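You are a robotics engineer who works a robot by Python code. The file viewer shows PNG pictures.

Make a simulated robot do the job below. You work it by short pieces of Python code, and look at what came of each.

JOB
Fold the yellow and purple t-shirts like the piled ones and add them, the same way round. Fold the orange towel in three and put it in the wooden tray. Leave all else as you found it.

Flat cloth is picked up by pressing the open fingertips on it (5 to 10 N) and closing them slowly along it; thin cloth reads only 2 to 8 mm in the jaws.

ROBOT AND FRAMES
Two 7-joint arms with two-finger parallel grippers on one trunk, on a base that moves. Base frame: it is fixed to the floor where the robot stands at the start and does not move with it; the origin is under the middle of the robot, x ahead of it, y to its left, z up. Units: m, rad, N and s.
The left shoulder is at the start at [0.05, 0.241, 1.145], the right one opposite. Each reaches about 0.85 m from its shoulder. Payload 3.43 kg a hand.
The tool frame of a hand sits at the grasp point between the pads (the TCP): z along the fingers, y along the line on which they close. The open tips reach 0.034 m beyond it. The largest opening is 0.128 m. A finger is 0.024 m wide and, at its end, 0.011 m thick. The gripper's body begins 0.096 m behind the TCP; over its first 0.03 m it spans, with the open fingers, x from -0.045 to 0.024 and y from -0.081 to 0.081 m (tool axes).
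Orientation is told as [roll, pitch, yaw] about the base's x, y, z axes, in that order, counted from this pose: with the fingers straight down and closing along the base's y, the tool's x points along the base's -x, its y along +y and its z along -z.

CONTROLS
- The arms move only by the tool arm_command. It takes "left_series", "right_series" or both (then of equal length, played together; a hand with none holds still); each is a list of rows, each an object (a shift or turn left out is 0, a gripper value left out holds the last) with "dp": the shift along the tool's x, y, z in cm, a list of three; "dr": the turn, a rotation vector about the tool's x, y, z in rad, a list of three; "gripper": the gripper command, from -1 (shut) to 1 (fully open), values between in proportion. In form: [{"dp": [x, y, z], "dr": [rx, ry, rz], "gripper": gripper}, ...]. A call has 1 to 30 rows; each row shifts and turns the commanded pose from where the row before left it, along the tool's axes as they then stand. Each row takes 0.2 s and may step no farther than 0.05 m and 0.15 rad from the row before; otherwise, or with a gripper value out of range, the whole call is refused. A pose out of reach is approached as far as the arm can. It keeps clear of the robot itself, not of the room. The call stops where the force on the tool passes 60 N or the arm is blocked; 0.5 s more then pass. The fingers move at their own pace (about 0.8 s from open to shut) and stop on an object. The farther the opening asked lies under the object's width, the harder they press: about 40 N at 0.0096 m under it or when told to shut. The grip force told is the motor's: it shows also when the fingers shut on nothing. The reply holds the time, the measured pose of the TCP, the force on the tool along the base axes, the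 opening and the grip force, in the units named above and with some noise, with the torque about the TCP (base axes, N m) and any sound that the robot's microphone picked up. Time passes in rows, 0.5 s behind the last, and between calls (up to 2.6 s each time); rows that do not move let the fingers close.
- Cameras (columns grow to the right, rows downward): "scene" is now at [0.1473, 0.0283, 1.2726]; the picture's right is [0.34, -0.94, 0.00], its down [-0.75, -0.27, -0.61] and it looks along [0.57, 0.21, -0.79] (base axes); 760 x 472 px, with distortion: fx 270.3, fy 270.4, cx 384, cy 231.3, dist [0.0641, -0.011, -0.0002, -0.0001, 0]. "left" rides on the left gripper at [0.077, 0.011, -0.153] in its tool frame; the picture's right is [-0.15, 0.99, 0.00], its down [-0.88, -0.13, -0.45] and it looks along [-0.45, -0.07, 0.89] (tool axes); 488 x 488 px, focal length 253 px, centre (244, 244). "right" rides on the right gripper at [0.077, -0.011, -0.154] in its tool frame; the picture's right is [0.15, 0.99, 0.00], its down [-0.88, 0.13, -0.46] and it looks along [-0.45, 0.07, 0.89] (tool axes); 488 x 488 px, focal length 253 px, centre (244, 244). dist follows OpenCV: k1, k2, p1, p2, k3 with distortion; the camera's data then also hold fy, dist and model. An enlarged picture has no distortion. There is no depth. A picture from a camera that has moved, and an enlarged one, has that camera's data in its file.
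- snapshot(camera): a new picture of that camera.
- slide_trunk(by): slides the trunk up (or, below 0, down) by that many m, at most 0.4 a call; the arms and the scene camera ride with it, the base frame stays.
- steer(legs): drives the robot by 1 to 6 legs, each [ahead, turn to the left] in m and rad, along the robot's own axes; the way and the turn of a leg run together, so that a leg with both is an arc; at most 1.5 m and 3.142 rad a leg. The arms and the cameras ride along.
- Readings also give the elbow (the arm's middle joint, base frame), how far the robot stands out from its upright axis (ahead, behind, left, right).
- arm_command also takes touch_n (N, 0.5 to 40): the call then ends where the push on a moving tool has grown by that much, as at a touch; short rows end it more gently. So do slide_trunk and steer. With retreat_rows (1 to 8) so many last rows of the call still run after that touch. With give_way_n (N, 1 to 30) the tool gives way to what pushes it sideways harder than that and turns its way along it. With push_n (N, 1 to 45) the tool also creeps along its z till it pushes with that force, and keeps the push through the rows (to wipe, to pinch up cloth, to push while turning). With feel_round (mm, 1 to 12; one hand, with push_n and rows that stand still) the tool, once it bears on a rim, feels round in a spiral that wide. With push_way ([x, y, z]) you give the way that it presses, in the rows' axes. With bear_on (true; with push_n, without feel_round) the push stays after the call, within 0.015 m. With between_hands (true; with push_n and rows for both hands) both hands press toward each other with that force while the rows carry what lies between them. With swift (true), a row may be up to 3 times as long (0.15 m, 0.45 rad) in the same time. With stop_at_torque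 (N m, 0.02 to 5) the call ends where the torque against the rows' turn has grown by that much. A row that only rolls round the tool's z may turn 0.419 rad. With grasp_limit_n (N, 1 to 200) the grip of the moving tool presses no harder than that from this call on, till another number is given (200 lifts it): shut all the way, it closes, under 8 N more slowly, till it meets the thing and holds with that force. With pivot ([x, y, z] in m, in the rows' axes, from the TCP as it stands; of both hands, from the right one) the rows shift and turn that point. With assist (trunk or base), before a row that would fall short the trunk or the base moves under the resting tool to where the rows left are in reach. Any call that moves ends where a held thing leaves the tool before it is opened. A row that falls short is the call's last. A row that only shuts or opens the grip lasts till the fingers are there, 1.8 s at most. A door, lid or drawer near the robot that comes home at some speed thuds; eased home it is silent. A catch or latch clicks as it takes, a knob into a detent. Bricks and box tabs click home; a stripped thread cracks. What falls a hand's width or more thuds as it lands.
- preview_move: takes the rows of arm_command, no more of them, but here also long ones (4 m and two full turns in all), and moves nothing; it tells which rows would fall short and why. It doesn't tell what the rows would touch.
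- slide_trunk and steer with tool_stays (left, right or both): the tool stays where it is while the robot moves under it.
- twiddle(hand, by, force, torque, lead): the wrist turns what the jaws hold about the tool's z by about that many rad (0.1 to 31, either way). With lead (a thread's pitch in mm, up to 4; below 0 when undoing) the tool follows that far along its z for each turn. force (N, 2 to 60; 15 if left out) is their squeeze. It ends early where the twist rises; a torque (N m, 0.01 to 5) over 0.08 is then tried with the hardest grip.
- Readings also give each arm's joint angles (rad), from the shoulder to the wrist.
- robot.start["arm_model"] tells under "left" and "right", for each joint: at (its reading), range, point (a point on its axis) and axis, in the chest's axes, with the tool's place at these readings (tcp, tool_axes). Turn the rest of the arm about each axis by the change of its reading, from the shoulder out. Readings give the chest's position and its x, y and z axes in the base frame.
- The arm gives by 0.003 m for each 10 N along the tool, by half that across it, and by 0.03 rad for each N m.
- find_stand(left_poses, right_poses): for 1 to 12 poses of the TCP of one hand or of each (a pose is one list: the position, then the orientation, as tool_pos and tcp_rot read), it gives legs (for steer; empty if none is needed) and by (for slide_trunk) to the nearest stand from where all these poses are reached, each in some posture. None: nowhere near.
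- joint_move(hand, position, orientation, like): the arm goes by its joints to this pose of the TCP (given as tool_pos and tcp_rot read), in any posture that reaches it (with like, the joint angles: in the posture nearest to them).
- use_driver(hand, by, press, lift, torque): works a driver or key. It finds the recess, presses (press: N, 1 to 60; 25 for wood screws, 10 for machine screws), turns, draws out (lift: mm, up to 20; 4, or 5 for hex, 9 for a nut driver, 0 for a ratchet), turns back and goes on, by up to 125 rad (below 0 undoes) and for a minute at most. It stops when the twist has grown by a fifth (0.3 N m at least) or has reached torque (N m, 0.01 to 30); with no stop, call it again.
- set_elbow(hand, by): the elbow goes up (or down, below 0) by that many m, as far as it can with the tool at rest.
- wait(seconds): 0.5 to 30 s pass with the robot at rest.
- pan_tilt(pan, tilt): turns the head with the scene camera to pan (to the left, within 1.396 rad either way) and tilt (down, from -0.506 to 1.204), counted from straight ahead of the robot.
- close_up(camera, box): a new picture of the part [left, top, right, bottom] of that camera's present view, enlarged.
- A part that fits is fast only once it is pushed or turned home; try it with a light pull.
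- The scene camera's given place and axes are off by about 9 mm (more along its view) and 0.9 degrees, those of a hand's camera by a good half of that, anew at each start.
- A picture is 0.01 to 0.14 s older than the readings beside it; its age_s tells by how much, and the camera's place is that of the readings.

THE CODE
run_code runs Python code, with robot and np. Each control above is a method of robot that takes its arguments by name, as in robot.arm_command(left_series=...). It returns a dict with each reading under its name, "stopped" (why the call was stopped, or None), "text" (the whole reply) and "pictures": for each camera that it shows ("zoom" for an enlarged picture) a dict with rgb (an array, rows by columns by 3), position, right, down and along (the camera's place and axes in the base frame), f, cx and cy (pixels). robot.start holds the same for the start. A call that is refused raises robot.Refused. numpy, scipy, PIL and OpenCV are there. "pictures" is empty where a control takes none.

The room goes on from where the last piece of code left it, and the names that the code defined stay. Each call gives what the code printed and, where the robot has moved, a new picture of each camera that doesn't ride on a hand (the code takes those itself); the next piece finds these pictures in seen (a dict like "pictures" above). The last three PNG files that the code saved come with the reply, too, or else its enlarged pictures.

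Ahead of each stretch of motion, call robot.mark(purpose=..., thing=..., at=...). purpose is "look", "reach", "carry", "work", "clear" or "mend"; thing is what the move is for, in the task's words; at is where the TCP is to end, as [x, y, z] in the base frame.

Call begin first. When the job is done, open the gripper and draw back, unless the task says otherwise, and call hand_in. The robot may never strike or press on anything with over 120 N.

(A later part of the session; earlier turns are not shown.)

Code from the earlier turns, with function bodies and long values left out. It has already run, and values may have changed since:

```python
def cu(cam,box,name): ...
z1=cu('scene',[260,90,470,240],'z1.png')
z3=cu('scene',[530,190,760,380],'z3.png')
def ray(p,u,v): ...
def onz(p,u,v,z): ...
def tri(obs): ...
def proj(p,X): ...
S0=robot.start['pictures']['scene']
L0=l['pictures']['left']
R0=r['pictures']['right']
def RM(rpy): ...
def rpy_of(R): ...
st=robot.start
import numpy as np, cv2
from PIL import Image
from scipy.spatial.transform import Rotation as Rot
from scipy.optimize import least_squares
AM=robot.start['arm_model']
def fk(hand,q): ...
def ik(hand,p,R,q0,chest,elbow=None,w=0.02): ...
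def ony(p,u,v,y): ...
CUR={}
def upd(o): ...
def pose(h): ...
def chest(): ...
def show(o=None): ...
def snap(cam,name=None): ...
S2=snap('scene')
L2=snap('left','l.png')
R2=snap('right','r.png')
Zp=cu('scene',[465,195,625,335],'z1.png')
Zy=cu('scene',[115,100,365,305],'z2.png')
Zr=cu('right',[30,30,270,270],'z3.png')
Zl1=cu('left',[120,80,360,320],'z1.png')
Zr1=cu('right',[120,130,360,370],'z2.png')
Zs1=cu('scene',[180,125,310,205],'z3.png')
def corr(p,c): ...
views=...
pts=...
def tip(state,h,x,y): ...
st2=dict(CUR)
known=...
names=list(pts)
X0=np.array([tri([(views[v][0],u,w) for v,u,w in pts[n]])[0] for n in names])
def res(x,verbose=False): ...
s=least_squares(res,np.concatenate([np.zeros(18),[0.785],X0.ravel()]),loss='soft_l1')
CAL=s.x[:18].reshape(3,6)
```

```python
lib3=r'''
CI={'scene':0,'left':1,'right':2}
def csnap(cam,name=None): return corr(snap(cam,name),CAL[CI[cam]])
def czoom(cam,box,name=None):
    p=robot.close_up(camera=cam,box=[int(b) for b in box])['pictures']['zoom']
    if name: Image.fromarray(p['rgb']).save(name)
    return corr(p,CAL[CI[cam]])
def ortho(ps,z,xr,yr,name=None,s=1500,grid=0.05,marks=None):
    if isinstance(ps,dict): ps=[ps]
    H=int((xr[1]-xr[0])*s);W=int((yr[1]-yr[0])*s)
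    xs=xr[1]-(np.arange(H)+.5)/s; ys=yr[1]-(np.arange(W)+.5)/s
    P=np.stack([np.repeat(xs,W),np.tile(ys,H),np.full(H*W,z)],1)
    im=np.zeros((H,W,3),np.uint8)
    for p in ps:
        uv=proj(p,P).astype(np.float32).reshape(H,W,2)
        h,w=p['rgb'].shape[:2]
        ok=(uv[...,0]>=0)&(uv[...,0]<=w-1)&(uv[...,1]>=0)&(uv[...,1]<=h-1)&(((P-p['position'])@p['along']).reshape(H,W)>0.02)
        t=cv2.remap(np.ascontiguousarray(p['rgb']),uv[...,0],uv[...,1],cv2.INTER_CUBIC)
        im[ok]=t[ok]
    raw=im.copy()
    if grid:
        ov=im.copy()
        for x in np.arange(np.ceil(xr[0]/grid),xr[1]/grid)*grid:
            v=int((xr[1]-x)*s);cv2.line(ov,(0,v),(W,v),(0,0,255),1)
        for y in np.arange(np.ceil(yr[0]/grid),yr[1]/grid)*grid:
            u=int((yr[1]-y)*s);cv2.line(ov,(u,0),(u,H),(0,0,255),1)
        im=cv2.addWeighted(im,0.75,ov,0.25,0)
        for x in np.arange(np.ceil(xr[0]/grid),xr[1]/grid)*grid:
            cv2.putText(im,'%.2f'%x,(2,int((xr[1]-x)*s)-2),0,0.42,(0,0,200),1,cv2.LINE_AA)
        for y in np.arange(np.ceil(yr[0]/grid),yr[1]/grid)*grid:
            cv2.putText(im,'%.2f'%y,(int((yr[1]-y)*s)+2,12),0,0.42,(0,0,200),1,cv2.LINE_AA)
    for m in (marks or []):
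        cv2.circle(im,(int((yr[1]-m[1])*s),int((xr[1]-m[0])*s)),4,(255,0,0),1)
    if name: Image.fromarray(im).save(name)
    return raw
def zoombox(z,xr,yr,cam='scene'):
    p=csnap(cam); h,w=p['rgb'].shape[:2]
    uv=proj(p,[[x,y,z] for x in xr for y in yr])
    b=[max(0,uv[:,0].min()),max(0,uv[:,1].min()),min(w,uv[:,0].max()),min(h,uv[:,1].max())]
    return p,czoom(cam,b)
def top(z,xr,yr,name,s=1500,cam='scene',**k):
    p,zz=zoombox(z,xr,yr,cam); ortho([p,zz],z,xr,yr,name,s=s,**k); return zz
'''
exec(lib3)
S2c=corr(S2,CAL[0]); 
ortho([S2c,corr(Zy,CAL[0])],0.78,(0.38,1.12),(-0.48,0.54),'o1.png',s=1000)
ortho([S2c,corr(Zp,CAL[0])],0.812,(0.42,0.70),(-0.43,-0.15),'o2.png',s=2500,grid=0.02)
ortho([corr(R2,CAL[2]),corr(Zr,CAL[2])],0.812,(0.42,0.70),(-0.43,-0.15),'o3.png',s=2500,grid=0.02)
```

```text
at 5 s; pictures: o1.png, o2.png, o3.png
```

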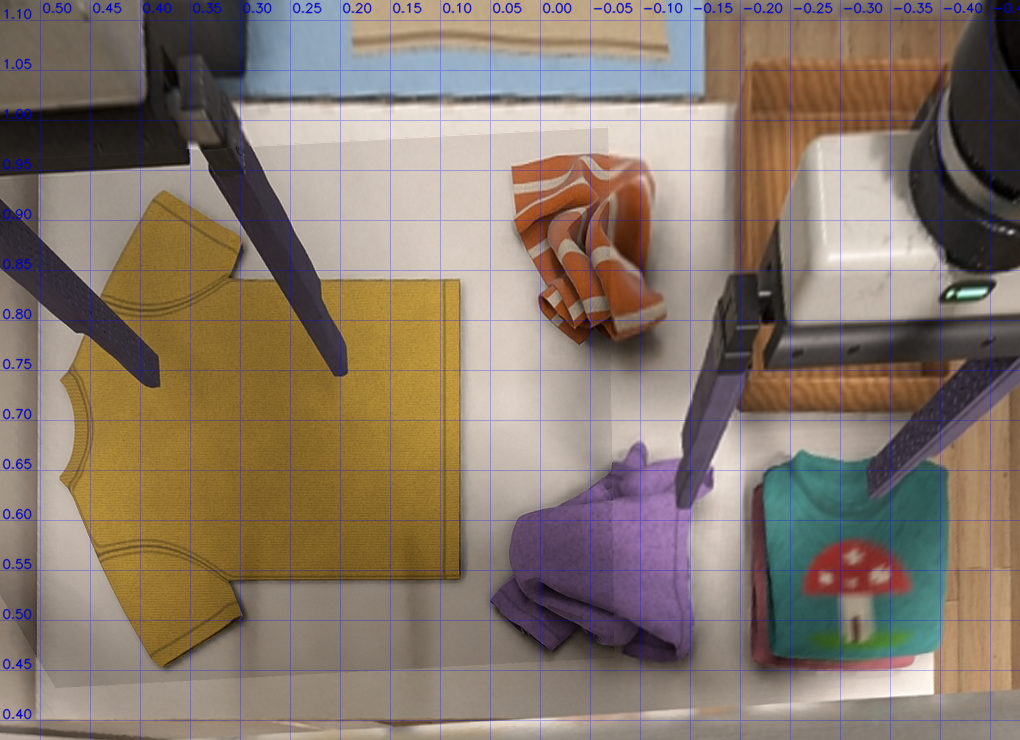

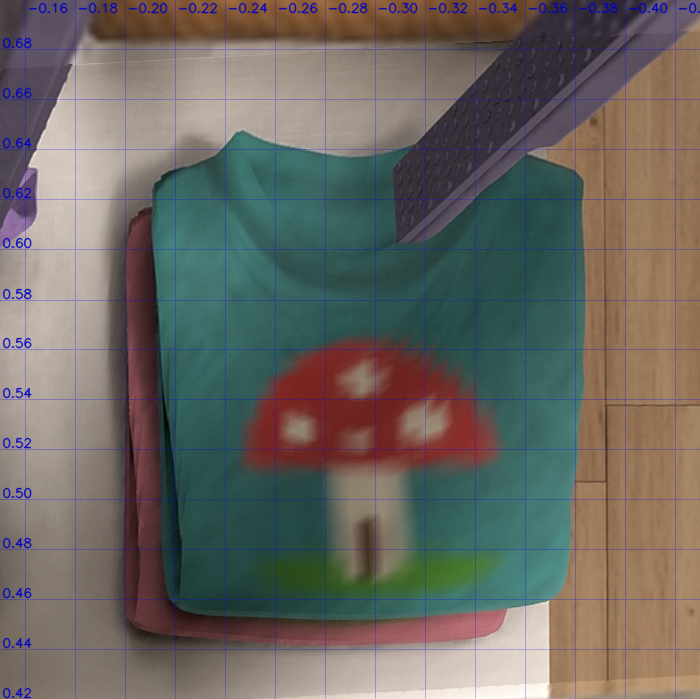

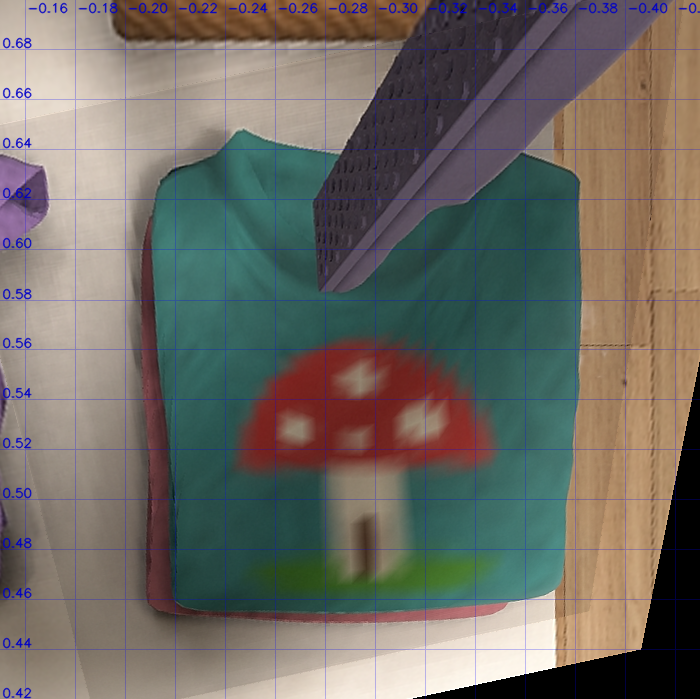

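```python
ql=np.array(CUR['left_joint angles']);qr=np.array(CUR['right_joint angles']);ch=chest()
for ez in (1.0,0.95):
  for h,q,p,rpy in (('left',ql,[0.48,0.36,0.86],[0,0,0]),('left',ql,[0.48,0.36,0.812],[0,0,0]),('left',ql,[0.48,0.36,0.812],[0,-0.3,0]),('left',ql,[0.61,0.36,0.93],[0,0,0]),('left',ql,[0.74,0.36,0.83],[0,0.2,0]),('left',ql,[0.90,0.36,0.81],[0,-0.55,0]),('left',ql,[0.63,0.36,0.83],[0,-0.9,0])):
    s=ik(h,p,RM(rpy),q,ch,elbow=ez,w=0.005); print(ez,h,p,rpy,s[0].round(2),round(s[1],3),round(s[2],3),s[3].round(3))
for h,q,p,rpy in (('right',qr,[0.55,0.11,0.812],[0,-0.4,0]),('right',qr,[0.66,0.11,0.83],[0,0.,0]),('right',qr,[0.66,0.11,0.83],[0.3,0.3,0]),('right',qr,[0.83,0.11,0.812],[0,-0.6,0]),('right',qr,[0.83,0.11,0.812],[0,-0.5,0.5]),('right',qr,[0.77,0.11,0.812],[0,-0.4,0])):
    s=ik(h,p,RM(rpy),q,ch,w=0.005); print(h,p,rpy,s[0].round(2),round(s[1],3),round(s[2],3),s[3].round(3))
```

```text
1.0 left [0.48, 0.36, 0.86] [0, 0, 0] [ 2.46  1.76 -2.57  2.26  1.39 -1.56  0.52] 0.002 0.011 [0.206 0.494 1.099]
1.0 left [0.48, 0.36, 0.812] [0, 0, 0] [ 2.23  1.66 -2.57  2.22  1.32 -1.33  0.55] 0.002 0.009 [0.219 0.497 1.122]
1.0 left [0.48, 0.36, 0.812] [0, -0.3, 0] [ 2.35  2.16 -2.57  2.38  0.98 -1.38  0.35] 0.001 0.003 [0.121 0.446 1.019]
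1.0 left [0.61, 0.36, 0.93] [0, 0, 0] [ 0.79  1.04 -0.48  1.82  1.28 -2.01  0.44] 0.0 0.003 [0.353 0.459 1.043]
1.0 left [0.74, 0.36, 0.83] [0, 0.2, 0] [ 1.02  0.31 -0.13  0.79  0.24 -2.01 -0.21] 0.0 0.001 [0.498 0.297 1.008]
1.0 left [0.9, 0.36, 0.81] [0, -0.55, 0] [ 0.98  0.44 -0.48  0.79  0.68 -1.11 -0.07] 0.0 0.0 [0.478 0.328 1.001]
1.0 left [0.63, 0.36, 0.83] [0, -0.9, 0] [ 1.92  1.62 -2.57  2.19  0.06 -0.54  1.44] 0.001 0.003 [0.224 0.498 1.128]
0.95 left [0.48, 0.36, 0.86] [0, 0, 0] [ 2.47  1.78 -2.57  2.26  1.38 -1.57  0.51] 0.003 0.017 [0.202 0.492 1.094]
0.95 left [0.48, 0.36, 0.812] [0, 0, 0] [ 2.24  1.67 -2.57  2.22  1.32 -1.34  0.54] 0.002 0.013 [0.216 0.497 1.12 ]
0.95 left [0.48, 0.36, 0.812] [0, -0.3, 0] [ 2.4   2.22 -2.57  2.38  0.97 -1.43  0.3 ] 0.003 0.012 [0.117 0.434 1.001]
0.95 left [0.61, 0.36, 0.93] [0, 0, 0] [ 0.78  1.04 -0.47  1.82  1.28 -2.01  0.44] 0.001 0.006 [0.353 0.459 1.042]
0.95 left [0.74, 0.36, 0.83] [0, 0.2, 0] [ 1.02  0.31 -0.12  0.8   0.23 -2.01 -0.21] 0.001 0.004 [0.497 0.297 1.007]
0.95 left [0.9, 0.36, 0.81] [0, -0.55, 0] [ 0.93  0.21  0.12  0.8   0.19 -1.21 -0.31] 0.0 0.002 [0.49  0.271 0.98 ]
0.95 left [0.63, 0.36, 0.83] [0, -0.9, 0] [ 1.92  1.62 -2.57  2.19  0.06 -0.54  1.44] 0.001 0.004 [0.223 0.498 1.128]
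right [0.55, 0.11, 0.812] [0, -0.4, 0] [ 1.32 -0.27 -1.76  1.57 -2.19  1.61 -1.19] 0.0 0.0 [ 0.548 -0.174  1.069]
right [0.66, 0.11, 0.83] [0, 0.0, 0] [ 1.39 -0.28 -1.58  0.91 -1.73  1.49 -1.88] 0.0 0.0 [ 0.551 -0.169  1.092]
right [0.66, 0.11, 0.83] [0.3, 0.3, 0] [ 1.28 -0.15 -1.4   0.84 -1.51  1.43 -2.1 ] 0.0 0.0 [ 0.558 -0.208  1.063]
right [0.83, 0.11, 0.812] [0, -0.6, 0] [ 1.27 -0.4  -1.57  0.55 -2.38  1.12 -1.93] 0.002 0.011 [ 0.527 -0.137  1.063]
right [0.83, 0.11, 0.812] [0, -0.5, 0.5] [ 1.35 -0.25 -1.68  0.65 -1.94  0.94 -2.54] 0.0 0.0 [ 0.552 -0.179  1.08 ]
right [0.77, 0.11, 0.812] [0, -0.4, 0] [ 1.38 -0.35 -1.73  0.73 -2.01  1.23 -1.88] 0.0 0.0 [ 0.542 -0.151  1.089]
at 5 s; pictures: none, as the robot has not moved
```

```python
seedL=np.array([0.4,0.7,-0.3,1.9,0.8,-1.8,0.3])
for dz in (0,0.06):
  ch2=(ch[0]+[0,0,dz],ch[1])
  for ez in (0.98,):
    for h,q,p,rpy in (('left',ql,[0.48,0.36,0.85],[0,-0.2,0]),('left',ql,[0.48,0.36,0.812],[0,0,0]),('left',ql,[0.48,0.36,0.812],[0,-0.3,0]),('left',ql,[0.61,0.36,0.91],[0,-0.1,0]),('left',ql,[0.61,0.36,0.91],[-0.3,-0.1,0]),('left',ql,[0.74,0.36,0.83],[0,0.1,0]),('left',ql,[0.90,0.36,0.81],[0,-0.55,0]),('left',ql,[0.77,0.36,0.91],[0,-0.7,0]),('left',ql,[0.63,0.36,0.83],[0,-0.8,0]),('left',ql,[0.69,0.45,0.812],[0,0,1.57]),('left',ql,[0.69,0.45,0.812],[0.5,0,0])):
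        s=ik(h,p,RM(rpy),seedL,ch2,elbow=ez,w=0.005); print(dz,ez,h,p,rpy,s[0].round(2),round(s[1],3),round(s[2],3),s[3].round(3))
```

```text
0 0.98 left [0.48, 0.36, 0.85] [0, -0.2, 0] [-0.46  0.93  0.52  2.37  1.07 -1.75  0.33] 0.0 0.0 [0.161 0.439 0.98 ]
0 0.98 left [0.48, 0.36, 0.812] [0, 0, 0] [-0.26  0.99  0.22  2.21  1.07 -1.83  0.37] 0.0 0.0 [0.201 0.448 0.98 ]
0 0.98 left [0.48, 0.36, 0.812] [0, -0.3, 0] [-0.65  0.86  0.53  2.38  0.93 -1.51  0.27] 0.0 0.0 [0.122 0.423 0.98 ]
0 0.98 left [0.61, 0.36, 0.91] [0, -0.1, 0] [ 0.55  0.95 -0.21  1.91  1.12 -2.01  0.38] 0.0 0.001 [0.337 0.445 1.   ]
0 0.98 left [0.61, 0.36, 0.91] [-0.3, -0.1, 0] [ 0.46  0.89  0.02  1.75  1.29 -2.    0.23] 0.0 0.0 [0.33  0.436 0.98 ]
0 0.98 left [0.74, 0.36, 0.83] [0, 0.1, 0] [ 0.92  0.33 -0.09  0.99  0.27 -2.01 -0.19] 0.0 0.0 [0.48  0.303 0.983]
0 0.98 left [0.9, 0.36, 0.81] [0, -0.55, 0] [ 0.93  0.26  0.01  0.79  0.28 -1.2  -0.27] 0.0 0.0 [0.488 0.283 0.982]
0 0.98 left [0.77, 0.36, 0.91] [0, -0.7, 0] [ 0.54  0.87 -0.3   1.77  0.81 -1.31  0.29] 0.0 0.0 [0.347 0.429 0.98 ]
0 0.98 left [0.63, 0.36, 0.83] [0, -0.8, 0] [-0.42  0.97  0.19  2.18  0.66 -0.91  0.42] 0.0 0.0 [0.172 0.442 0.98 ]
0 0.98 left [0.69, 0.45, 0.812] [0, 0, 1.57] [ 0.73  0.7  -0.24  1.18  0.71 -1.85  1.43] 0.0 0.0 [0.402 0.396 0.98 ]
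0 0.98 left [0.69, 0.45, 0.812] [0.5, 0, 0] [ 0.73  0.74 -0.61  1.42  0.44 -1.85  0.15] 0.0 0.0 [0.399 0.399 0.98 ]
0.06 0.98 left [0.48, 0.36, 0.85] [0, -0.2, 0] [-0.41  0.67  0.42  2.3   0.8  -1.76  0.12] 0.0 0.0 [0.151 0.382 0.98 ]
0.06 0.98 left [0.48, 0.36, 0.812] [0, 0, 0] [-0.25  0.73  0.2   2.12  0.79 -1.85  0.17] 0.0 0.0 [0.189 0.396 0.98 ]
0.06 0.98 left [0.48, 0.36, 0.812] [0, -0.3, 0] [-0.54  0.59  0.41  2.27  0.71 -1.51  0.05] 0.0 0.0 [0.115 0.361 0.98 ]
0.06 0.98 left [0.61, 0.36, 0.91] [0, -0.1, 0] [ 0.36  0.76 -0.06  1.89  0.86 -2.01  0.23] 0.0 0.002 [0.326 0.408 1.002]
0.06 0.98 left [0.61, 0.36, 0.91] [-0.3, -0.1, 0] [ 0.34  0.71  0.13  1.72  1.06 -2.01  0.08] 0.0 0.001 [0.324 0.399 0.993]
0.06 0.98 left [0.74, 0.36, 0.83] [0, 0.1, 0] [ 0.86  0.2   0.16  0.9  -0.02 -1.87 -0.32] 0.001 0.003 [0.479 0.268 1.023]
0.06 0.98 left [0.9, 0.36, 0.81] [0, -0.55, 0] [ 0.92  0.2   0.14  0.62  0.19 -1.02 -0.36] 0.001 0.005 [0.489 0.269 1.037]
0.06 0.98 left [0.77, 0.36, 0.91] [0, -0.7, 0] [ 0.37  0.64 -0.09  1.71  0.63 -1.3   0.11] 0.0 0.0 [0.339 0.378 0.98 ]
0.06 0.98 left [0.63, 0.36, 0.83] [0, -0.8, 0] [-0.37  0.7   0.16  2.06  0.59 -0.88  0.17] 0.0 0.0 [0.162 0.387 0.98 ]
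0.06 0.98 left [0.69, 0.45, 0.812] [0, 0, 1.57] [ 0.68  0.32  0.34  1.09  0.02 -1.83  1.05] 0.0 0.001 [0.433 0.304 0.991]
0.06 0.98 left [0.69, 0.45, 0.812] [0.5, 0, 0] [ 0.55  0.49 -0.27  1.31  0.06 -1.76 -0.05] 0.0 0.0 [0.392 0.34  0.98 ]
at 5 s; pictures: none, as the robot has not moved
```

```python
lib4=r'''
from scipy.interpolate import CubicSpline, PchipInterpolator
def G(w): return float(np.clip(w/0.064-1,-1,1))
def ori(yaw=0,pitch=0,roll=0):
    # yaw about the tool's own upright, then lean about base y (pitch<0: fingers point ahead) and base x (roll>0: fingers point left)
    return Rot.from_rotvec([roll,pitch,0]).as_matrix()@RM([0,0,yaw])
def lean(yaw,ang):
    # lean about the closing axis; ang>0: fingers point along heading yaw
    return RM([0,-ang,yaw])
GC={'left':0.128,'right':0.128}
def spline(h,wps,n,ease=True,start=None,ts=None):
    p0,R0=start if start is not None else pose(h)
    P=[p0];Rs=[R0];W=[GC[h]]
    for w in wps:
        P.append(np.array(w[0],float)); Rs.append(w[1] if len(w)>1 and w[1] is not None else Rs[-1]); W.append(w[2] if len(w)>2 and w[2] is not None else W[-1])
    P=np.array(P)
    if ts is None:
        d=[max(np.linalg.norm(P[i+1]-P[i]),0.3*np.linalg.norm(Rot.from_matrix(Rs[i].T@Rs[i+1]).as_rotvec()),1e-3) for i in range(len(P)-1)]
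        t=np.concatenate([[0],np.cumsum(d)]);t/=t[-1]
    else: t=np.concatenate([[0],ts])
    u=np.arange(1,n+1)/n
    if ease: u=0.5*u+0.5*(3*u**2-2*u**3)
    pp=PchipInterpolator(t,P)(u); ww=np.interp(u,t,W)
    from scipy.spatial.transform import Slerp
    rr=Slerp(t,Rot.from_matrix(np.array(Rs)))(np.clip(u,0,1)).as_matrix()
    return [(pp[i],rr[i],ww[i]) for i in range(n)]
def rows(h,path):
    p,R=pose(h);out=[]
    for q,Q,w in path:
        r={'dp':[float(v) for v in R.T@(np.array(q)-p)*100],'dr':[float(v) for v in Rot.from_matrix(R.T@Q).as_rotvec()]}
        if w is not None: r['gripper']=G(w)
        out.append(r);p,R=np.array(q),Q
    return out
def mk(left,right):
    kw={}
    if left is not None: kw['left_series']=rows('left',left)
    if right is not None: kw['right_series']=rows('right',right)
    return kw
def prev(left=None,right=None):
    kw=mk(left,right)
    for k,v in kw.items(): print(k,len(v),'max step',round(max(np.linalg.norm(r['dp']) for r in v),2),round(max(np.linalg.norm(r['dr']) for r in v),3))
    t=robot.preview_move(**kw)['text']; print(t); return t
def go(left=None,right=None,quiet=False,**k):
    o=upd(robot.arm_command(**mk(left,right),**k))
    for h,p in (('left',left),('right',right)):
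        if p is not None and p[-1][2] is not None: GC[h]=p[-1][2]
    if not quiet:
        extra=[l for l in o['text'].split('\n') if l.split(':')[0] not in robot.start]
        if extra: print(extra)
        show(o)
    return o
def sim(h,path,q=None,ch=None,w=0.02,every=3):
    q=np.array(CUR[h+'_joint angles']) if q is None else q
    ch=ch or chest()
    for i,(p,R,_) in enumerate(path):
        q,e1,e2,el=ik(h,p,R,q,ch,w=w)
        if i%every==0 or i==len(path)-1: print(h,i,np.round(p,3),q.round(2),round(e1,3),round(e2,3),'elb',el.round(3))
    return q
'''
exec(lib4)
ch2=(ch[0]+[0,0,0.08],ch[1])
s=ik('left',[0.49,0.372,0.88],ori(np.pi/2),seedL+[0,0,0,0,0,0,1.3],ch2,elbow=0.99,w=0.005);print(s)
qg=s[0]
for t in np.linspace(0,1,11):
    p,R,pts_=fk('left',ql+(qg-ql)*t); print(round(t,1),(ch2[1]@p+ch2[0]).round(3),(ch2[1]@R)[:,2].round(2),(ch2[1]@pts_[3]+ch2[0]).round(3))
```

```text
(array([-0.1475,  0.7445,  0.2701,  2.1397,  0.8577, -2.0071,  1.7306]), np.float64(0.00010030799314186722), np.float64(0.0007038388403232374), array([0.2136, 0.4012, 1.0008]))
0.0 [0.649 0.208 1.016] [ 0. -0. -1.] [0.443 0.424 1.216]
0.1 [0.644 0.195 1.002] [ 0.01 -0.04 -1.  ] [0.441 0.422 1.183]
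0.2 [0.638 0.188 0.989] [ 0.02 -0.09 -1.  ] [0.434 0.42  1.15 ]
0.3 [0.632 0.188 0.976] [ 0.03 -0.13 -0.99] [0.421 0.418 1.119]
0.4 [0.625 0.194 0.963] [ 0.04 -0.16 -0.99] [0.403 0.416 1.09 ]
0.5 [0.616 0.208 0.949] [ 0.05 -0.17 -0.98] [0.381 0.413 1.063]
0.6 [0.603 0.23  0.934] [ 0.06 -0.18 -0.98] [0.353 0.411 1.04 ]
0.7 [0.586 0.258 0.918] [ 0.07 -0.16 -0.98] [0.322 0.409 1.022]
0.8 [0.561 0.292 0.903] [ 0.06 -0.12 -0.99] [0.288 0.406 1.009]
0.9 [0.53  0.33  0.889] [ 0.04 -0.07 -1.  ] [0.251 0.404 1.002]
1.0 [0.49  0.372 0.88 ] [ 0. -0. -1.] [0.214 0.401 1.001]
at 5 s; pictures: none, as the robot has not moved
```

```python
def ik_y(hand,p,R,q0,ch,ey,lim=0.04):
    rg=np.array(AM[hand]['range'])+[lim,-lim]; cp,cR=ch
    pl=cR.T@(np.array(p)-cp); Rl=cR.T@R
    q0=np.clip(q0,rg[:,0]+1e-3,rg[:,1]-1e-3)
    def f(q):
        pp,RR,pts=fk(hand,q)
        return np.concatenate([(pp-pl)*30,Rot.from_matrix(RR@Rl.T).as_rotvec()*6,(q-q0)*0.003,[((cR@pts[3]+cp)[1]-ey)]])
    s=least_squares(f,q0,bounds=(rg[:,0],rg[:,1]))
    pp,RR,pts=fk(hand,s.x)
    return s.x,np.linalg.norm(pp-pl),np.linalg.norm(Rot.from_matrix(RR@Rl.T).as_rotvec()),cR@pts[3]+cp
for p,pit,rol in (([0.49,0.372,0.88],-0.2,0.3),([0.49,0.372,0.88],0,0.3),([0.49,0.372,0.812],0,0),([0.49,0.372,0.812],0,0.15),([0.49,0.372,0.812],0,0.3),([0.61,0.372,0.90],0,0),([0.61,0.372,0.90],0,0.15),([0.61,0.372,0.90],0,0.3),([0.72,0.372,0.83],0.2,0.15)):
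    s=ik_y('left',p,ori(np.pi/2,pit,rol),qg,ch2,0.29);print(p,pit,rol,s[0].round(2),round(s[1],4),round(s[2],3),s[3].round(3))
```

```text
[0.49, 0.372, 0.88] -0.2 0.3 [-0.23  0.39  0.27  2.38  0.2  -1.97  1.47] 0.0001 0.001 [0.187 0.309 0.944]
[0.49, 0.372, 0.88] 0 0.3 [-0.09  0.94 -0.08  2.25  0.69 -1.97  2.02] 0.0002 0.001 [0.229 0.438 1.041]
[0.49, 0.372, 0.812] 0 0 [-0.15  0.44  0.32  2.03  0.51 -1.97  1.44] 0.0001 0.001 [0.21  0.325 0.948]
[0.49, 0.372, 0.812] 0 0.15 [-0.15  0.4   0.24  2.09  0.3  -1.97  1.45] 0.0001 0.001 [0.209 0.311 0.942]
[0.49, 0.372, 0.812] 0 0.3 [-0.16  0.33  0.16  2.12  0.06 -1.96  1.43] 0.0 0.0 [0.208 0.29  0.934]
[0.61, 0.372, 0.9] 0 0 [ 0.4   0.8  -0.17  1.75  0.89 -1.97  1.77] 0.0001 0.001 [0.331 0.414 1.032]
[0.61, 0.372, 0.9] 0 0.15 [ 0.45  0.83 -0.32  1.81  0.8  -1.97  1.87] 0.0001 0.001 [0.336 0.42  1.041]
[0.61, 0.372, 0.9] 0 0.3 [ 0.53  0.88 -0.52  1.85  0.74 -1.97  1.98] 0.0001 0.0 [0.345 0.428 1.057]
[0.72, 0.372, 0.83] 0.2 0.15 [ 0.84  0.29 -0.16  0.86  0.14 -1.86  1.4 ] 0.0 0.0 [0.47  0.29  1.042]
at 5 s; pictures: none, as the robot has not moved
```

```python
Rg=ori(np.pi/2,-0.25,0); pg=[0.492,0.372,0.875]
s=ik_y('left',pg,Rg,np.array([-0.23,0.39,0.27,2.38,0.2,-1.9,1.47]),ch2,0.30);print(s);qg=s[0]
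mx=0
for t in np.linspace(0,1,11):
    p,R,pts_=fk('left',ql+(qg-ql)*t); e=ch2[1]@pts_[3]+ch2[0]; print(round(t,1),(ch2[1]@p+ch2[0]).round(3),e.round(3))
robot.mark(purpose='reach',thing='yellow t-shirt, near sleeve',at=pg)
o=upd(robot.slide_trunk(by=0.08)); show(o)
o=upd(robot.joint_move(hand='left',position=pg,orientation=rpy_of(Rg).tolist(),like=qg.tolist())); show(o)
Lc=csnap('left','l.png')
```

```text
(array([-0.2042,  0.3443,  0.5408,  2.2744,  0.5695, -1.9631,  1.3525]), np.float64(1.9862966434317877e-08), np.float64(1.9273053454344505e-07), array([0.1921, 0.3   , 0.9397]))
0.0 [0.649 0.208 1.016] [0.443 0.424 1.216]
0.1 [0.65  0.176 1.009] [0.45  0.414 1.18 ]
0.2 [0.651 0.151 1.005] [0.45  0.403 1.142]
0.3 [0.652 0.136 1.002] [0.442 0.392 1.104]
0.4 [0.654 0.133 0.998] [0.426 0.38  1.066]
0.5 [0.653 0.144 0.991] [0.402 0.368 1.03 ]
0.6 [0.648 0.17  0.977] [0.371 0.356 0.998]
0.7 [0.634 0.209 0.956] [0.334 0.342 0.972]
0.8 [0.606 0.258 0.929] [0.29  0.329 0.953]
0.9 [0.56  0.314 0.9  ] [0.243 0.315 0.942]
1.0 [0.492 0.372 0.875] [0.192 0.3   0.94 ]
t 6.5 stopped: None
left [0.649, 0.2084, 1.0151] [-0.002, 0.0, 0.065] F [0.6, 0.1, 0.4] w 0.128 gf 0.1 elb [0.443, 0.425, 1.216] q [1.503, 0.864, -1.407, 1.806, 1.553, -1.689, 0.941]
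right [0.5552, -0.1841, 1.0227] [0.002, 0.002, 0.061] F [-1.5, -0.1, 1.2] w 0.128 gf 0.0 elb [0.519, -0.48, 1.214] q [1.497, 0.771, -1.375, 2.225, -1.522, 1.716, -1.688]
base [0.208, -0.0542, 0.062] chest [0.2063, -0.0552, 1.2274] out [0.51, 0.28, 0.53, 0.51]
t 10.5 stopped: None
left [0.4915, 0.3719, 0.8749] [-0.25, 0.002, 1.567] F [2.1, -1.2, 0.5] w 0.128 gf 0.1 elb [0.174, 0.33, 0.957] q [-0.278, 0.456, 0.506, 2.274, 0.668, -1.885, 1.464]
right [0.555, -0.1842, 1.0231] [0.004, 0.0, 0.061] F [0.2, 1.0, -1.9] w 0.128 gf 0.1 elb [0.519, -0.48, 1.213] q [1.501, 0.771, -1.372, 2.225, -1.517, 1.717, -1.686]
base [0.208, -0.0542, 0.062] chest [0.2061, -0.0553, 1.2257] out [0.39, 0.28, 0.46, 0.51]
at 11 s; pictures: scene, l.png
```

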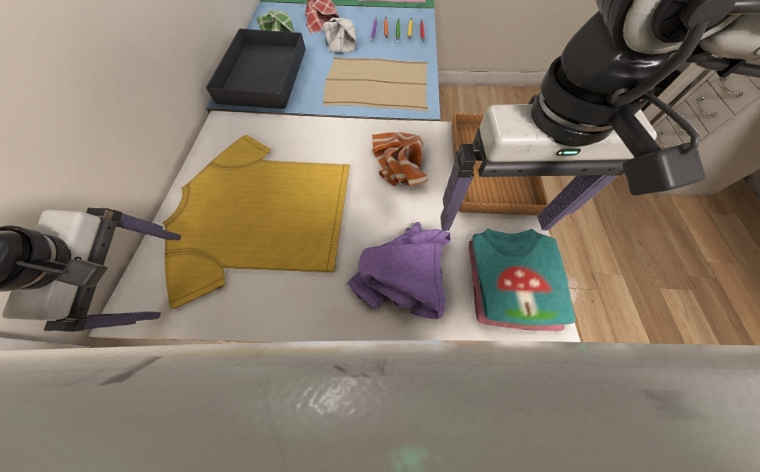

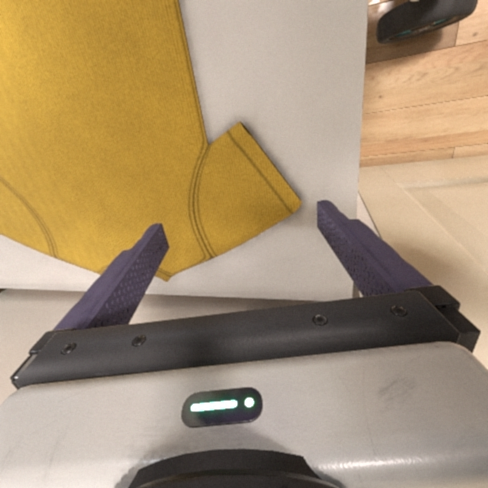

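```python
n=14
pr=spline('right',[([0.562,0.04,0.93],ori(-1.15),0.05),([0.564,0.097,0.822],ori(-np.pi/2),0.036)],n)
pl=spline('left',[([0.490,0.372,0.822],ori(np.pi/2),0.04)],n)
prev(pl,pr)
robot.mark(purpose='reach',thing='yellow t-shirt, near sleeve and hem corner',at=[0.564,0.097,0.822])
o=go(pl,pr)
Lc=csnap('left','l.png');Rc=csnap('right','r.png')
```

```text
left_series 14 max step 0.47 0.022
right_series 14 max step 3.33 0.145
every row is in reach
["left joints allow a turn about the tool's z of: [5.061, -1.571]", "right joints allow a turn about the tool's z of: [3.142, -2.967]", 'the left forearm leant on something, up to 10 N']
t 14.1 stopped: None
left [0.4906, 0.3725, 0.8226] [-0.004, 0.002, 1.576] F [1.0, -0.8, 1.4] w 0.0398 gf 0.1 elb [0.195, 0.408, 1.011] q [-0.239, 0.787, 0.161, 2.046, 0.824, -1.773, 1.745]
right [0.5638, 0.0966, 0.8211] [0.003, -0.002, -1.572] F [-0.7, 0.1, -0.3] w 0.035 gf 0.1 elb [0.543, -0.199, 1.108] q [1.178, -0.187, -1.688, 1.267, -1.934, 1.424, -0.002]
base [0.208, -0.0541, 0.062] chest [0.2061, -0.0551, 1.2256] out [0.43, 0.28, 0.53, 0.3]
at 14 s; pictures: scene, l.png, r.png
```

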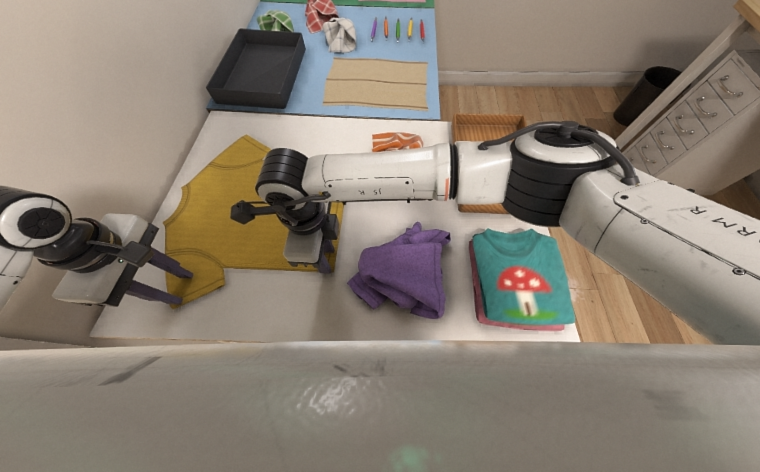

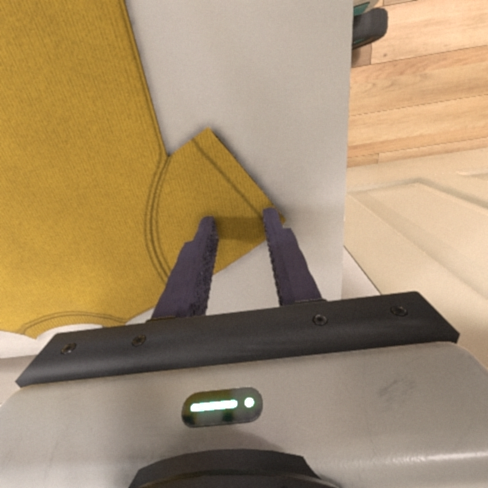

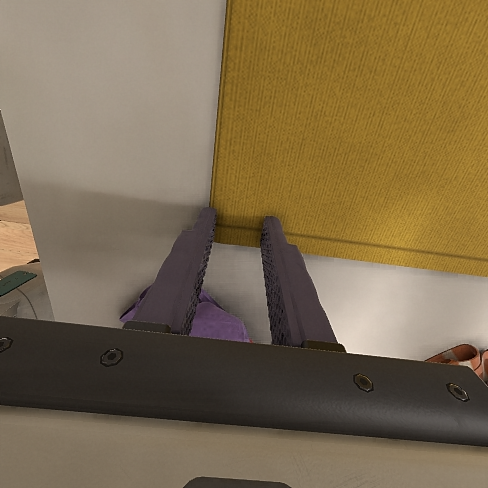

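```python
robot.mark(purpose='mend',thing='left elbow, off the door side',at=CUR['left_tool_pos'])
o=upd(robot.set_elbow(hand='left',by=-0.07)); print(o['text'])
```

```text
time_s: 15.1
left_tool_pos: [0.4904, 0.3717, 0.8225]
left_tcp_rot: [-0.004, 0.0, 1.576]
left_ft_force: [0.9, -0.2, 1.3]
left_wrist_torque: [0.03, 0.15, 0.03]
left_grip_width: 0.0398
left_gripper_force: 0.0
left_joint angles: [-0.152, 0.494, 0.304, 2.049, 0.565, -1.976, 1.497]
left_elbow: [0.209, 0.3391, 0.955]
right_tool_pos: [0.5639, 0.0965, 0.8214]
right_tcp_rot: [0.003, -0.002, -1.572]
right_ft_force: [-0.8, 0.8, -0.8]
right_wrist_torque: [-0.59, -0.19, -0.07]
right_grip_width: 0.035
right_gripper_force: 0.1
right_joint angles: [1.18, -0.187, -1.686, 1.269, -1.932, 1.426, -0.002]
right_elbow: [0.543, -0.199, 1.108]
trunk travel left (down, up): [-0.397, 0.004]
robot x, y, heading: [0.208, -0.0542, 0.062]
stands out: [0.43, 0.28, 0.46, 0.3]
chest position: [0.2061, -0.0554, 1.225]
chest axes: [[0.998, 0.0625, 0.0], [-0.0625, 0.998, 0.0002], [0.0, -0.0002, 1.0]]
head pan, tilt: [0.002, 1.08]
at 15 s; pictures: scene
```

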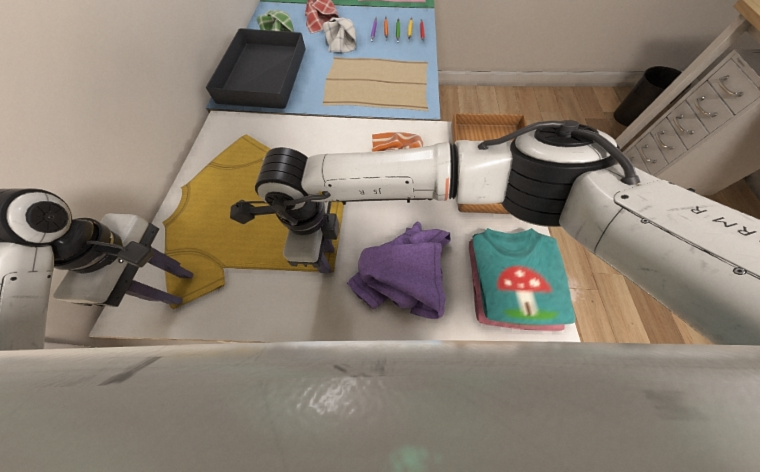

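```python
chn=chest()
print('left min-norm')
q=sim('left',pl,q=np.array([-0.278,0.456,0.506,2.274,0.668,-1.885,1.464]),ch=chn,w=0.02)
print('right min-norm')
q=sim('right',pr,q=np.array([1.501,0.771,-1.372,2.225,-1.517,1.717,-1.686]),ch=chn,w=0.02)
# swivel families
def family(h,p,R,q0,ch,zs):
    q=np.array(q0)
    for z in zs:
        q,e1,e2,el=ik(h,p,R,q,ch,elbow=z,w=0.003)
        rg=np.array(AM[h]['range']); print(z,q.round(2),round(e1,4),'elb',el.round(3),'margin',np.minimum(q-rg[:,0],rg[:,1]-q).round(2))
q0=np.array(CUR['left_joint angles'])
print('upright');family('left',[0.49,0.372,0.815],ori(np.pi/2),q0,chn,[0.95,0.98,1.01,1.05])
print('pitched');family('left',[0.49,0.372,0.815],ori(0,-0.35),q0,chn,[0.93,0.95,0.98,1.01])
```

```text
left min-norm
left 0 [0.491 0.372 0.873] [-0.27  0.46  0.5   2.27  0.67 -1.89  1.47] 0.0 0.0 elb [0.176 0.331 0.957]
left 3 [0.491 0.372 0.862] [-0.25  0.47  0.45  2.23  0.65 -1.91  1.48] 0.0 0.0 elb [0.182 0.334 0.957]
left 6 [0.491 0.372 0.848] [-0.22  0.49  0.4   2.17  0.62 -1.93  1.49] 0.0 0.0 elb [0.19  0.338 0.958]
left 9 [0.49  0.372 0.835] [-0.19  0.5   0.34  2.11  0.6  -1.95  1.5 ] 0.0 0.0 elb [0.199 0.341 0.958]
left 12 [0.49  0.372 0.824] [-0.16  0.51  0.3   2.06  0.59 -1.96  1.51] 0.0 0.0 elb [0.206 0.343 0.958]
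left 13 [0.49  0.372 0.822] [-0.16  0.51  0.29  2.05  0.58 -1.97  1.51] 0.0 0.0 elb [0.208 0.344 0.958]
right min-norm
right 0 [ 0.555 -0.169  1.023] [ 1.51  0.72 -1.38  2.2  -1.52  1.72 -1.58] 0.0 0.0 elb [ 0.529 -0.466  1.213]
right 3 [ 0.557 -0.102  1.011] [ 1.5   0.48 -1.43  2.07 -1.57  1.7  -1.15] 0.0 0.0 elb [ 0.562 -0.4    1.209]
right 6 [ 0.56  -0.024  0.977] [ 1.45  0.23 -1.49  1.87 -1.67  1.65 -0.69] 0.0 0.0 elb [ 0.578 -0.324  1.19 ]
right 9 [0.562 0.044 0.926] [ 1.36  0.01 -1.56  1.62 -1.78  1.59 -0.29] 0.0 0.0 elb [ 0.573 -0.257  1.161]
right 12 [0.564 0.088 0.844] [ 1.21 -0.15 -1.65  1.34 -1.91  1.47 -0.05] 0.0 0.0 elb [ 0.55  -0.21   1.117]
right 13 [0.564 0.097 0.822] [ 1.17 -0.19 -1.67  1.27 -1.94  1.43 -0.01] 0.0 0.0 elb [ 0.542 -0.199  1.106]
upright
0.95 [-0.15  0.46  0.31  2.03  0.53 -1.97  1.46] 0.0 elb [0.21  0.329 0.95 ] margin [1.   0.86 2.25 0.48 2.34 0.04 1.55]
0.98 [-0.21  0.64  0.22  2.03  0.7  -1.86  1.62] 0.0 elb [0.198 0.374 0.98 ] margin [0.95 1.04 2.35 0.48 2.17 0.15 1.38]
1.01 [-0.24  0.79  0.14  2.03  0.81 -1.75  1.74] 0.0 elb [0.194 0.408 1.01 ] margin [0.91 1.19 2.42 0.48 2.05 0.25 1.26]
1.05 [-0.27  0.96  0.05  2.03  0.93 -1.61  1.86] 0.0 elb [0.197 0.441 1.05 ] margin [0.88 1.36 2.52 0.48 1.93 0.39 1.15]
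pitched
0.93 [-0.31  0.16  0.58  2.2   0.48 -1.68 -0.41] 0.0 elb [0.16  0.243 0.93 ] margin [0.84 0.56 1.98 0.31 2.38 0.33 2.59]
0.95 [-0.41  0.31  0.51  2.2   0.58 -1.58 -0.25] 0.0 elb [0.134 0.286 0.95 ] margin [0.74 0.71 2.06 0.31 2.28 0.42 2.75]
0.98 [-0.51  0.49  0.44  2.2   0.67 -1.47 -0.09] 0.0 elb [0.116 0.333 0.98 ] margin [0.65 0.89 2.13 0.31 2.2  0.54 2.91]
1.01 [-0.58  0.63  0.39  2.2   0.72 -1.36  0.04] 0.0 elb [0.11 0.37 1.01] margin [0.57 1.03 2.17 0.31 2.14 0.65 2.96]
at 15 s; pictures: none, as the robot has not moved
```

```python
lib5=r'''
def iks(hand,p,R,q0,ch,m=0.27):
    rg=np.array(AM[hand]['range']); cp,cR=ch
    pl=cR.T@(np.array(p)-cp); Rl=cR.T@R
    q0=np.clip(q0,rg[:,0]+1e-3,rg[:,1]-1e-3)
    def f(q):
        pp,RR,pts=fk(hand,q)
        v=np.maximum(0,m-np.minimum(q-rg[:,0],rg[:,1]-q))
        return np.concatenate([(pp-pl)*100,Rot.from_matrix(RR@Rl.T).as_rotvec()*20,(q-q0)*0.03,v*0.1])
    s=least_squares(f,q0,bounds=(rg[:,0],rg[:,1]))
    pp,RR,pts=fk(hand,s.x)
    return s.x,np.linalg.norm(pp-pl),np.linalg.norm(Rot.from_matrix(RR@Rl.T).as_rotvec()),cR@pts[3]+cp
def sim(h,path,q=None,ch=None,every=3):
    q=np.array(CUR[h+'_joint angles']) if q is None else q
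    ch=ch or chest(); my=-9
    for i,(p,R,_) in enumerate(path):
        q,e1,e2,el=iks(h,p,R,q,ch); my=max(my,el[1])
        if (every and i%every==0) or i==len(path)-1 or e1>0.002: print(h,i,np.round(p,3),q.round(2),round(e1,3),round(e2,3),'elb',el.round(3))
    print('max elbow y',round(my,3))
    return q
def tcp_for(c,R,w=0.0):
    # TCP so that the lowest point of the fingertips' end (middle between the two) is at c
    x=R[:,0]; s=-np.sign(x[2])*0.012*min(1,abs(x[2])/0.1)
    return np.array(c,float)-R[:,2]*0.034-x*s
'''
exec(lib5)
RA=lean(0,0.35); pA=tcp_for([0.482,0.372,0.787],RA);print(pA)
pl=spline('left',[([0.484,0.372,0.834],ori(1.25,-0.3)),(pA+[0,0,0.006],ori(0.3,-0.35)),(pA,RA)],14)
q=sim('left',pl)
fold=spline('left',[(tcp_for([0.53,0.372,0.85],lean(0,0.35)),lean(0,0.35)),(tcp_for([0.61,0.372,0.885],lean(0,0.3)),lean(0,0.3)),(tcp_for([0.69,0.372,0.85],lean(0,0.05)),lean(0,0.05)),(tcp_for([0.735,0.372,0.79],lean(0,-0.15)),lean(0,-0.15))],18,start=(pA,RA))
q=sim('left',fold,q=q,every=2)
```

```text
[0.4816 0.372  0.8231]
left 0 [0.489 0.372 0.825] [-0.26  0.67  0.25  2.09  0.73 -1.81  1.61] 0.0 0.0 elb [0.185 0.382 0.989]
left 3 [0.484 0.372 0.834] [-0.52  0.63  0.42  2.23  0.75 -1.53  1.32] 0.0 0.0 elb [0.124 0.371 1.003]
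left 6 [0.482 0.372 0.833] [-0.63  0.72  0.42  2.25  0.78 -1.38  0.97] 0.0 0.0 elb [0.109 0.392 1.031]
left 9 [0.482 0.372 0.83 ] [-0.73  0.83  0.41  2.25  0.81 -1.25  0.62] 0.0 0.0 elb [0.105 0.414 1.061]
left 12 [0.482 0.372 0.825] [-0.79  0.92  0.39  2.24  0.82 -1.15  0.35] 0.0 0.0 elb [0.109 0.432 1.085]
left 13 [0.482 0.372 0.823] [-0.81  0.94  0.39  2.24  0.82 -1.13  0.3 ] 0.0 0.0 elb [0.11  0.436 1.09 ]
max elbow y 0.436
left 0 [0.487 0.372 0.833] [-0.8   0.96  0.4   2.25  0.84 -1.15  0.31] 0.0 0.0 elb [0.115 0.439 1.092]
left 2 [0.503 0.372 0.859] [-0.74  1.02  0.43  2.26  0.9  -1.22  0.34] 0.0 0.0 elb [0.132 0.45  1.098]
left 4 [0.527 0.372 0.884] [-0.64  1.11  0.4   2.25  0.98 -1.26  0.4 ] 0.0 0.0 elb [0.161 0.465 1.11 ]
left 6 [0.563 0.372 0.907] [-0.38  1.28  0.2   2.16  1.09 -1.27  0.47] 0.0 0.0 elb [0.209 0.485 1.138]
left 8 [0.607 0.372 0.921] [ 0.11  1.16 -0.13  2.03  1.08 -1.46  0.41] 0.0 0.0 elb [0.257 0.474 1.103]
left 10 [0.651 0.372 0.911] [ 0.47  0.97 -0.35  1.77  1.01 -1.66  0.3 ] 0.0 0.0 elb [0.324 0.446 1.072]
left 12 [0.689 0.372 0.889] [ 0.68  0.81 -0.49  1.47  0.94 -1.74  0.2 ] 0.0 0.0 elb [0.38  0.415 1.065]
left 14 [0.711 0.372 0.864] [ 0.83  0.69 -0.61  1.19  0.9  -1.74  0.11] 0.0 0.0 elb [0.421 0.39  1.071]
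left 16 [0.724 0.372 0.836] [ 0.92  0.58 -0.67  0.91  0.86 -1.71  0.02] 0.0 0.0 elb [0.452 0.362 1.077]
left 17 [0.728 0.372 0.825] [ 0.96  0.53 -0.7   0.79  0.84 -1.69 -0.03] 0.0 0.0 elb [0.465 0.349 1.081]
max elbow y 0.485
at 15 s; pictures: none, as the robot has not moved
```

```python
def iks(hand,p,R,q0,ch,m=0.26):
    rg=np.array(AM[hand]['range']); cp,cR=ch
    pl=cR.T@(np.array(p)-cp); Rl=cR.T@R
    q0=np.clip(q0,rg[:,0]+1e-3,rg[:,1]-1e-3); msk=np.array([1,0.2,1,0,1,1,1])
    def f(q):
        pp,RR,pts=fk(hand,q)
        v=np.maximum(0,m-np.minimum(q-rg[:,0],rg[:,1]-q))*msk
        return np.concatenate([(pp-pl)*100,Rot.from_matrix(RR@Rl.T).as_rotvec()*20,(q-q0)*0.1,v*0.1])
    s=least_squares(f,q0,bounds=(rg[:,0],rg[:,1]))
    pp,RR,pts=fk(hand,s.x)
    return s.x,np.linalg.norm(pp-pl),np.linalg.norm(Rot.from_matrix(RR@Rl.T).as_rotvec()),cR@pts[3]+cp
for yaw in (0.5,0.8):
    RA=lean(yaw,0.35); pA=tcp_for([0.486,0.370,0.787],RA);print('yaw',yaw,pA)
    s=ik_y('left',pA,RA,np.array([-0.3,0.2,0.5,2.2,0.4,-1.7,0.3]),chn,0.25,lim=0.27);print(s)
    fold=spline('left',[(tcp_for([0.53,0.37,0.84],lean(yaw,0.45)),lean(yaw,0.45)),(tcp_for([0.61,0.37,0.875],lean(yaw,0.4)),lean(yaw,0.4)),(tcp_for([0.69,0.37,0.845],lean(yaw,0.15)),lean(yaw,0.15)),(tcp_for([0.73,0.37,0.79],lean(yaw,-0.1)),lean(yaw,-0.1))],18,start=(pA,RA))
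    q=sim('left',fold,q=s[0],every=2)
```

```text
yaw 0.5 [0.4857 0.3698 0.8231]
(array([-0.3139,  0.1855,  0.451 ,  2.2433,  0.2767, -1.6922,  0.1757]), np.float64(0.008942255642102416), np.float64(0.029991489410645635), array([0.1605, 0.2493, 0.9312]))
left 0 [0.491 0.369 0.833] [-0.33  0.17  0.44  2.31  0.25 -1.69  0.19] 0.0 0.0 elb [0.155 0.245 0.932]
left 2 [0.508 0.368 0.857] [-0.27  0.19  0.43  2.34  0.24 -1.74  0.21] 0.0 0.0 elb [0.172 0.251 0.929]
left 4 [0.533 0.368 0.881] [-0.18  0.22  0.39  2.34  0.22 -1.8   0.24] 0.0 0.0 elb [0.201 0.262 0.926]
left 6 [0.571 0.368 0.902] [ 0.    0.29  0.31  2.25  0.22 -1.91  0.29] 0.0 0.0 elb [0.254 0.285 0.93 ]
left 8 [0.614 0.369 0.911] [ 0.17  0.34  0.22  2.09  0.23 -1.95  0.33] 0.0 0.0 elb [0.303 0.3   0.942]
left 10 [0.661 0.372 0.899] [ 0.37  0.37  0.13  1.81  0.25 -1.96  0.35] 0.0 0.0 elb [0.357 0.31  0.964]
left 12 [0.696 0.373 0.881] [ 0.53  0.37  0.05  1.52  0.28 -1.93  0.34] 0.0 0.0 elb [0.396 0.313 0.986]
left 14 [0.713 0.371 0.858] [ 0.65  0.37 -0.01  1.26  0.31 -1.9   0.32] 0.0 0.0 elb [0.424 0.312 1.007]
left 16 [0.721 0.368 0.834] [ 0.74  0.35 -0.05  1.03  0.32 -1.85  0.3 ] 0.0 0.0 elb [0.445 0.308 1.024]
left 17 [0.723 0.366 0.825] [ 0.78  0.35 -0.06  0.94  0.32 -1.83  0.29] 0.0 0.0 elb [0.453 0.306 1.031]
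max elbow y 0.313
yaw 0.8 [0.4857 0.3697 0.8231]
(array([-0.303 ,  0.2497,  0.3255,  2.2433,  0.1574, -1.7371,  0.5825]), np.float64(0.008825051254806756), np.float64(0.028303559712203493), array([0.1648, 0.2667, 0.9342]))
left 0 [0.491 0.369 0.833] [-0.32  0.24  0.32  2.31  0.14 -1.74  0.59] 0.0 0.0 elb [0.159 0.264 0.935]
left 2 [0.508 0.368 0.857] [-0.26  0.26  0.29  2.34  0.11 -1.8   0.61] 0.0 0.0 elb [0.179 0.271 0.932]
left 4 [0.533 0.367 0.88 ] [-0.15  0.29  0.24  2.33  0.08 -1.86  0.63] 0.0 0.0 elb [0.21  0.281 0.93 ]
left 6 [0.571 0.368 0.902] [ 0.04  0.33  0.18  2.23  0.1  -1.97  0.64] 0.0 0.0 elb [0.265 0.295 0.934]
left 8 [0.614 0.369 0.911] [ 0.21  0.35  0.12  2.07  0.12 -2.    0.65] 0.0 0.0 elb [0.314 0.303 0.946]
left 10 [0.66  0.372 0.899] [ 0.4   0.38  0.06  1.79  0.2  -1.99  0.67] 0.0 0.0 elb [0.363 0.313 0.968]
left 12 [0.695 0.375 0.881] [ 0.54  0.38  0.02  1.51  0.26 -1.94  0.65] 0.0 0.0 elb [0.399 0.314 0.989]
left 14 [0.713 0.372 0.858] [ 0.65  0.37 -0.01  1.26  0.3  -1.9   0.63] 0.0 0.0 elb [0.425 0.313 1.008]
left 16 [0.722 0.366 0.834] [ 0.74  0.36 -0.04  1.04  0.33 -1.84  0.6 ] 0.0 0.0 elb [0.444 0.309 1.023]
left 17 [0.724 0.364 0.825] [ 0.77  0.35 -0.05  0.95  0.34 -1.82  0.58] 0.0 0.0 elb [0.451 0.307 1.029]
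max elbow y 0.314
at 15 s; pictures: none, as the robot has not moved
```

```python
yaw=0.5
RA=lean(yaw,0.38); pA=tcp_for([0.488,0.372,0.797],RA)
s=ik_y('left',pA,RA,np.array([-0.3,0.2,0.5,2.2,0.4,-1.7,0.3]),chn,0.245,lim=0.1);print(s);qg=s[0]
ql=np.array(CUR['left_joint angles'])
for t in np.linspace(0,1,6):
    p,R,pts_=fk('left',ql+(qg-ql)*t); e=chn[1]@pts_[3]+chn[0]; P=chn[1]@p+chn[0]; Rw=chn[1]@R
    print(round(t,1),P.round(3),e.round(3),'lowest',min((P+Rw@[a,b,0.034])[2] for a in (-.012,.012) for b in (-.031,.031)).round(4))
robot.mark(purpose='mend',thing='yellow t-shirt, near sleeve (elbow clear of the door)',at=pA.tolist())
o=upd(robot.joint_move(hand='left',position=pA.tolist(),orientation=rpy_of(RA).tolist(),like=qg.tolist())); print(o['text'])
Lc=csnap('left','l.png')
```

```text
(array([-0.3617,  0.1741,  0.4539,  2.322 ,  0.2639, -1.6633,  0.1927]), np.float64(3.8414407572492076e-09), np.float64(6.310501569921181e-08), array([0.1465, 0.245 , 0.9346]))
0.0 [0.49  0.373 0.823] [0.209 0.339 0.955] lowest 0.7887
0.2 [0.494 0.367 0.82 ] [0.197 0.321 0.948] lowest 0.7835
0.4 [0.495 0.364 0.82 ] [0.185 0.303 0.942] lowest 0.7814
0.6 [0.495 0.364 0.822] [0.172 0.284 0.938] lowest 0.7828
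0.8 [0.492 0.366 0.827] [0.159 0.265 0.935] lowest 0.788
1.0 [0.487 0.371 0.833] [0.146 0.245 0.935] lowest 0.797
time_s: 17.0
left_tool_pos: [0.4868, 0.3711, 0.8334]
left_tcp_rot: [-0.004, -0.379, 0.499]
left_ft_force: [0.5, -0.2, -0.1]
left_wrist_torque: [0.02, 0.31, 0.03]
left_grip_width: 0.0398
left_gripper_force: 0.1
left_joint angles: [-0.363, 0.176, 0.456, 2.321, 0.271, -1.662, 0.192]
left_elbow: [0.146, 0.246, 0.936]
right_tool_pos: [0.5639, 0.0966, 0.8216]
right_tcp_rot: [0.003, -0.002, -1.572]
right_ft_force: [-0.4, 0.9, -0.5]
right_wrist_torque: [-0.48, 0.01, -0.26]
right_grip_width: 0.035
right_gripper_force: 0.0
right_joint angles: [1.18, -0.187, -1.688, 1.267, -1.932, 1.426, -0.003]
right_elbow: [0.543, -0.198, 1.109]
trunk travel left (down, up): [-0.397, 0.004]
robot x, y, heading: [0.208, -0.0542, 0.062]
stands out: [0.43, 0.28, 0.46, 0.3]
chest position: [0.206, -0.0553, 1.2258]
chest axes: [[0.998, 0.0625, 0.0], [-0.0625, 0.998, 0.0001], [0.0, -0.0001, 1.0]]
head pan, tilt: [0.002, 1.08]
at 17 s; pictures: scene, l.png
```

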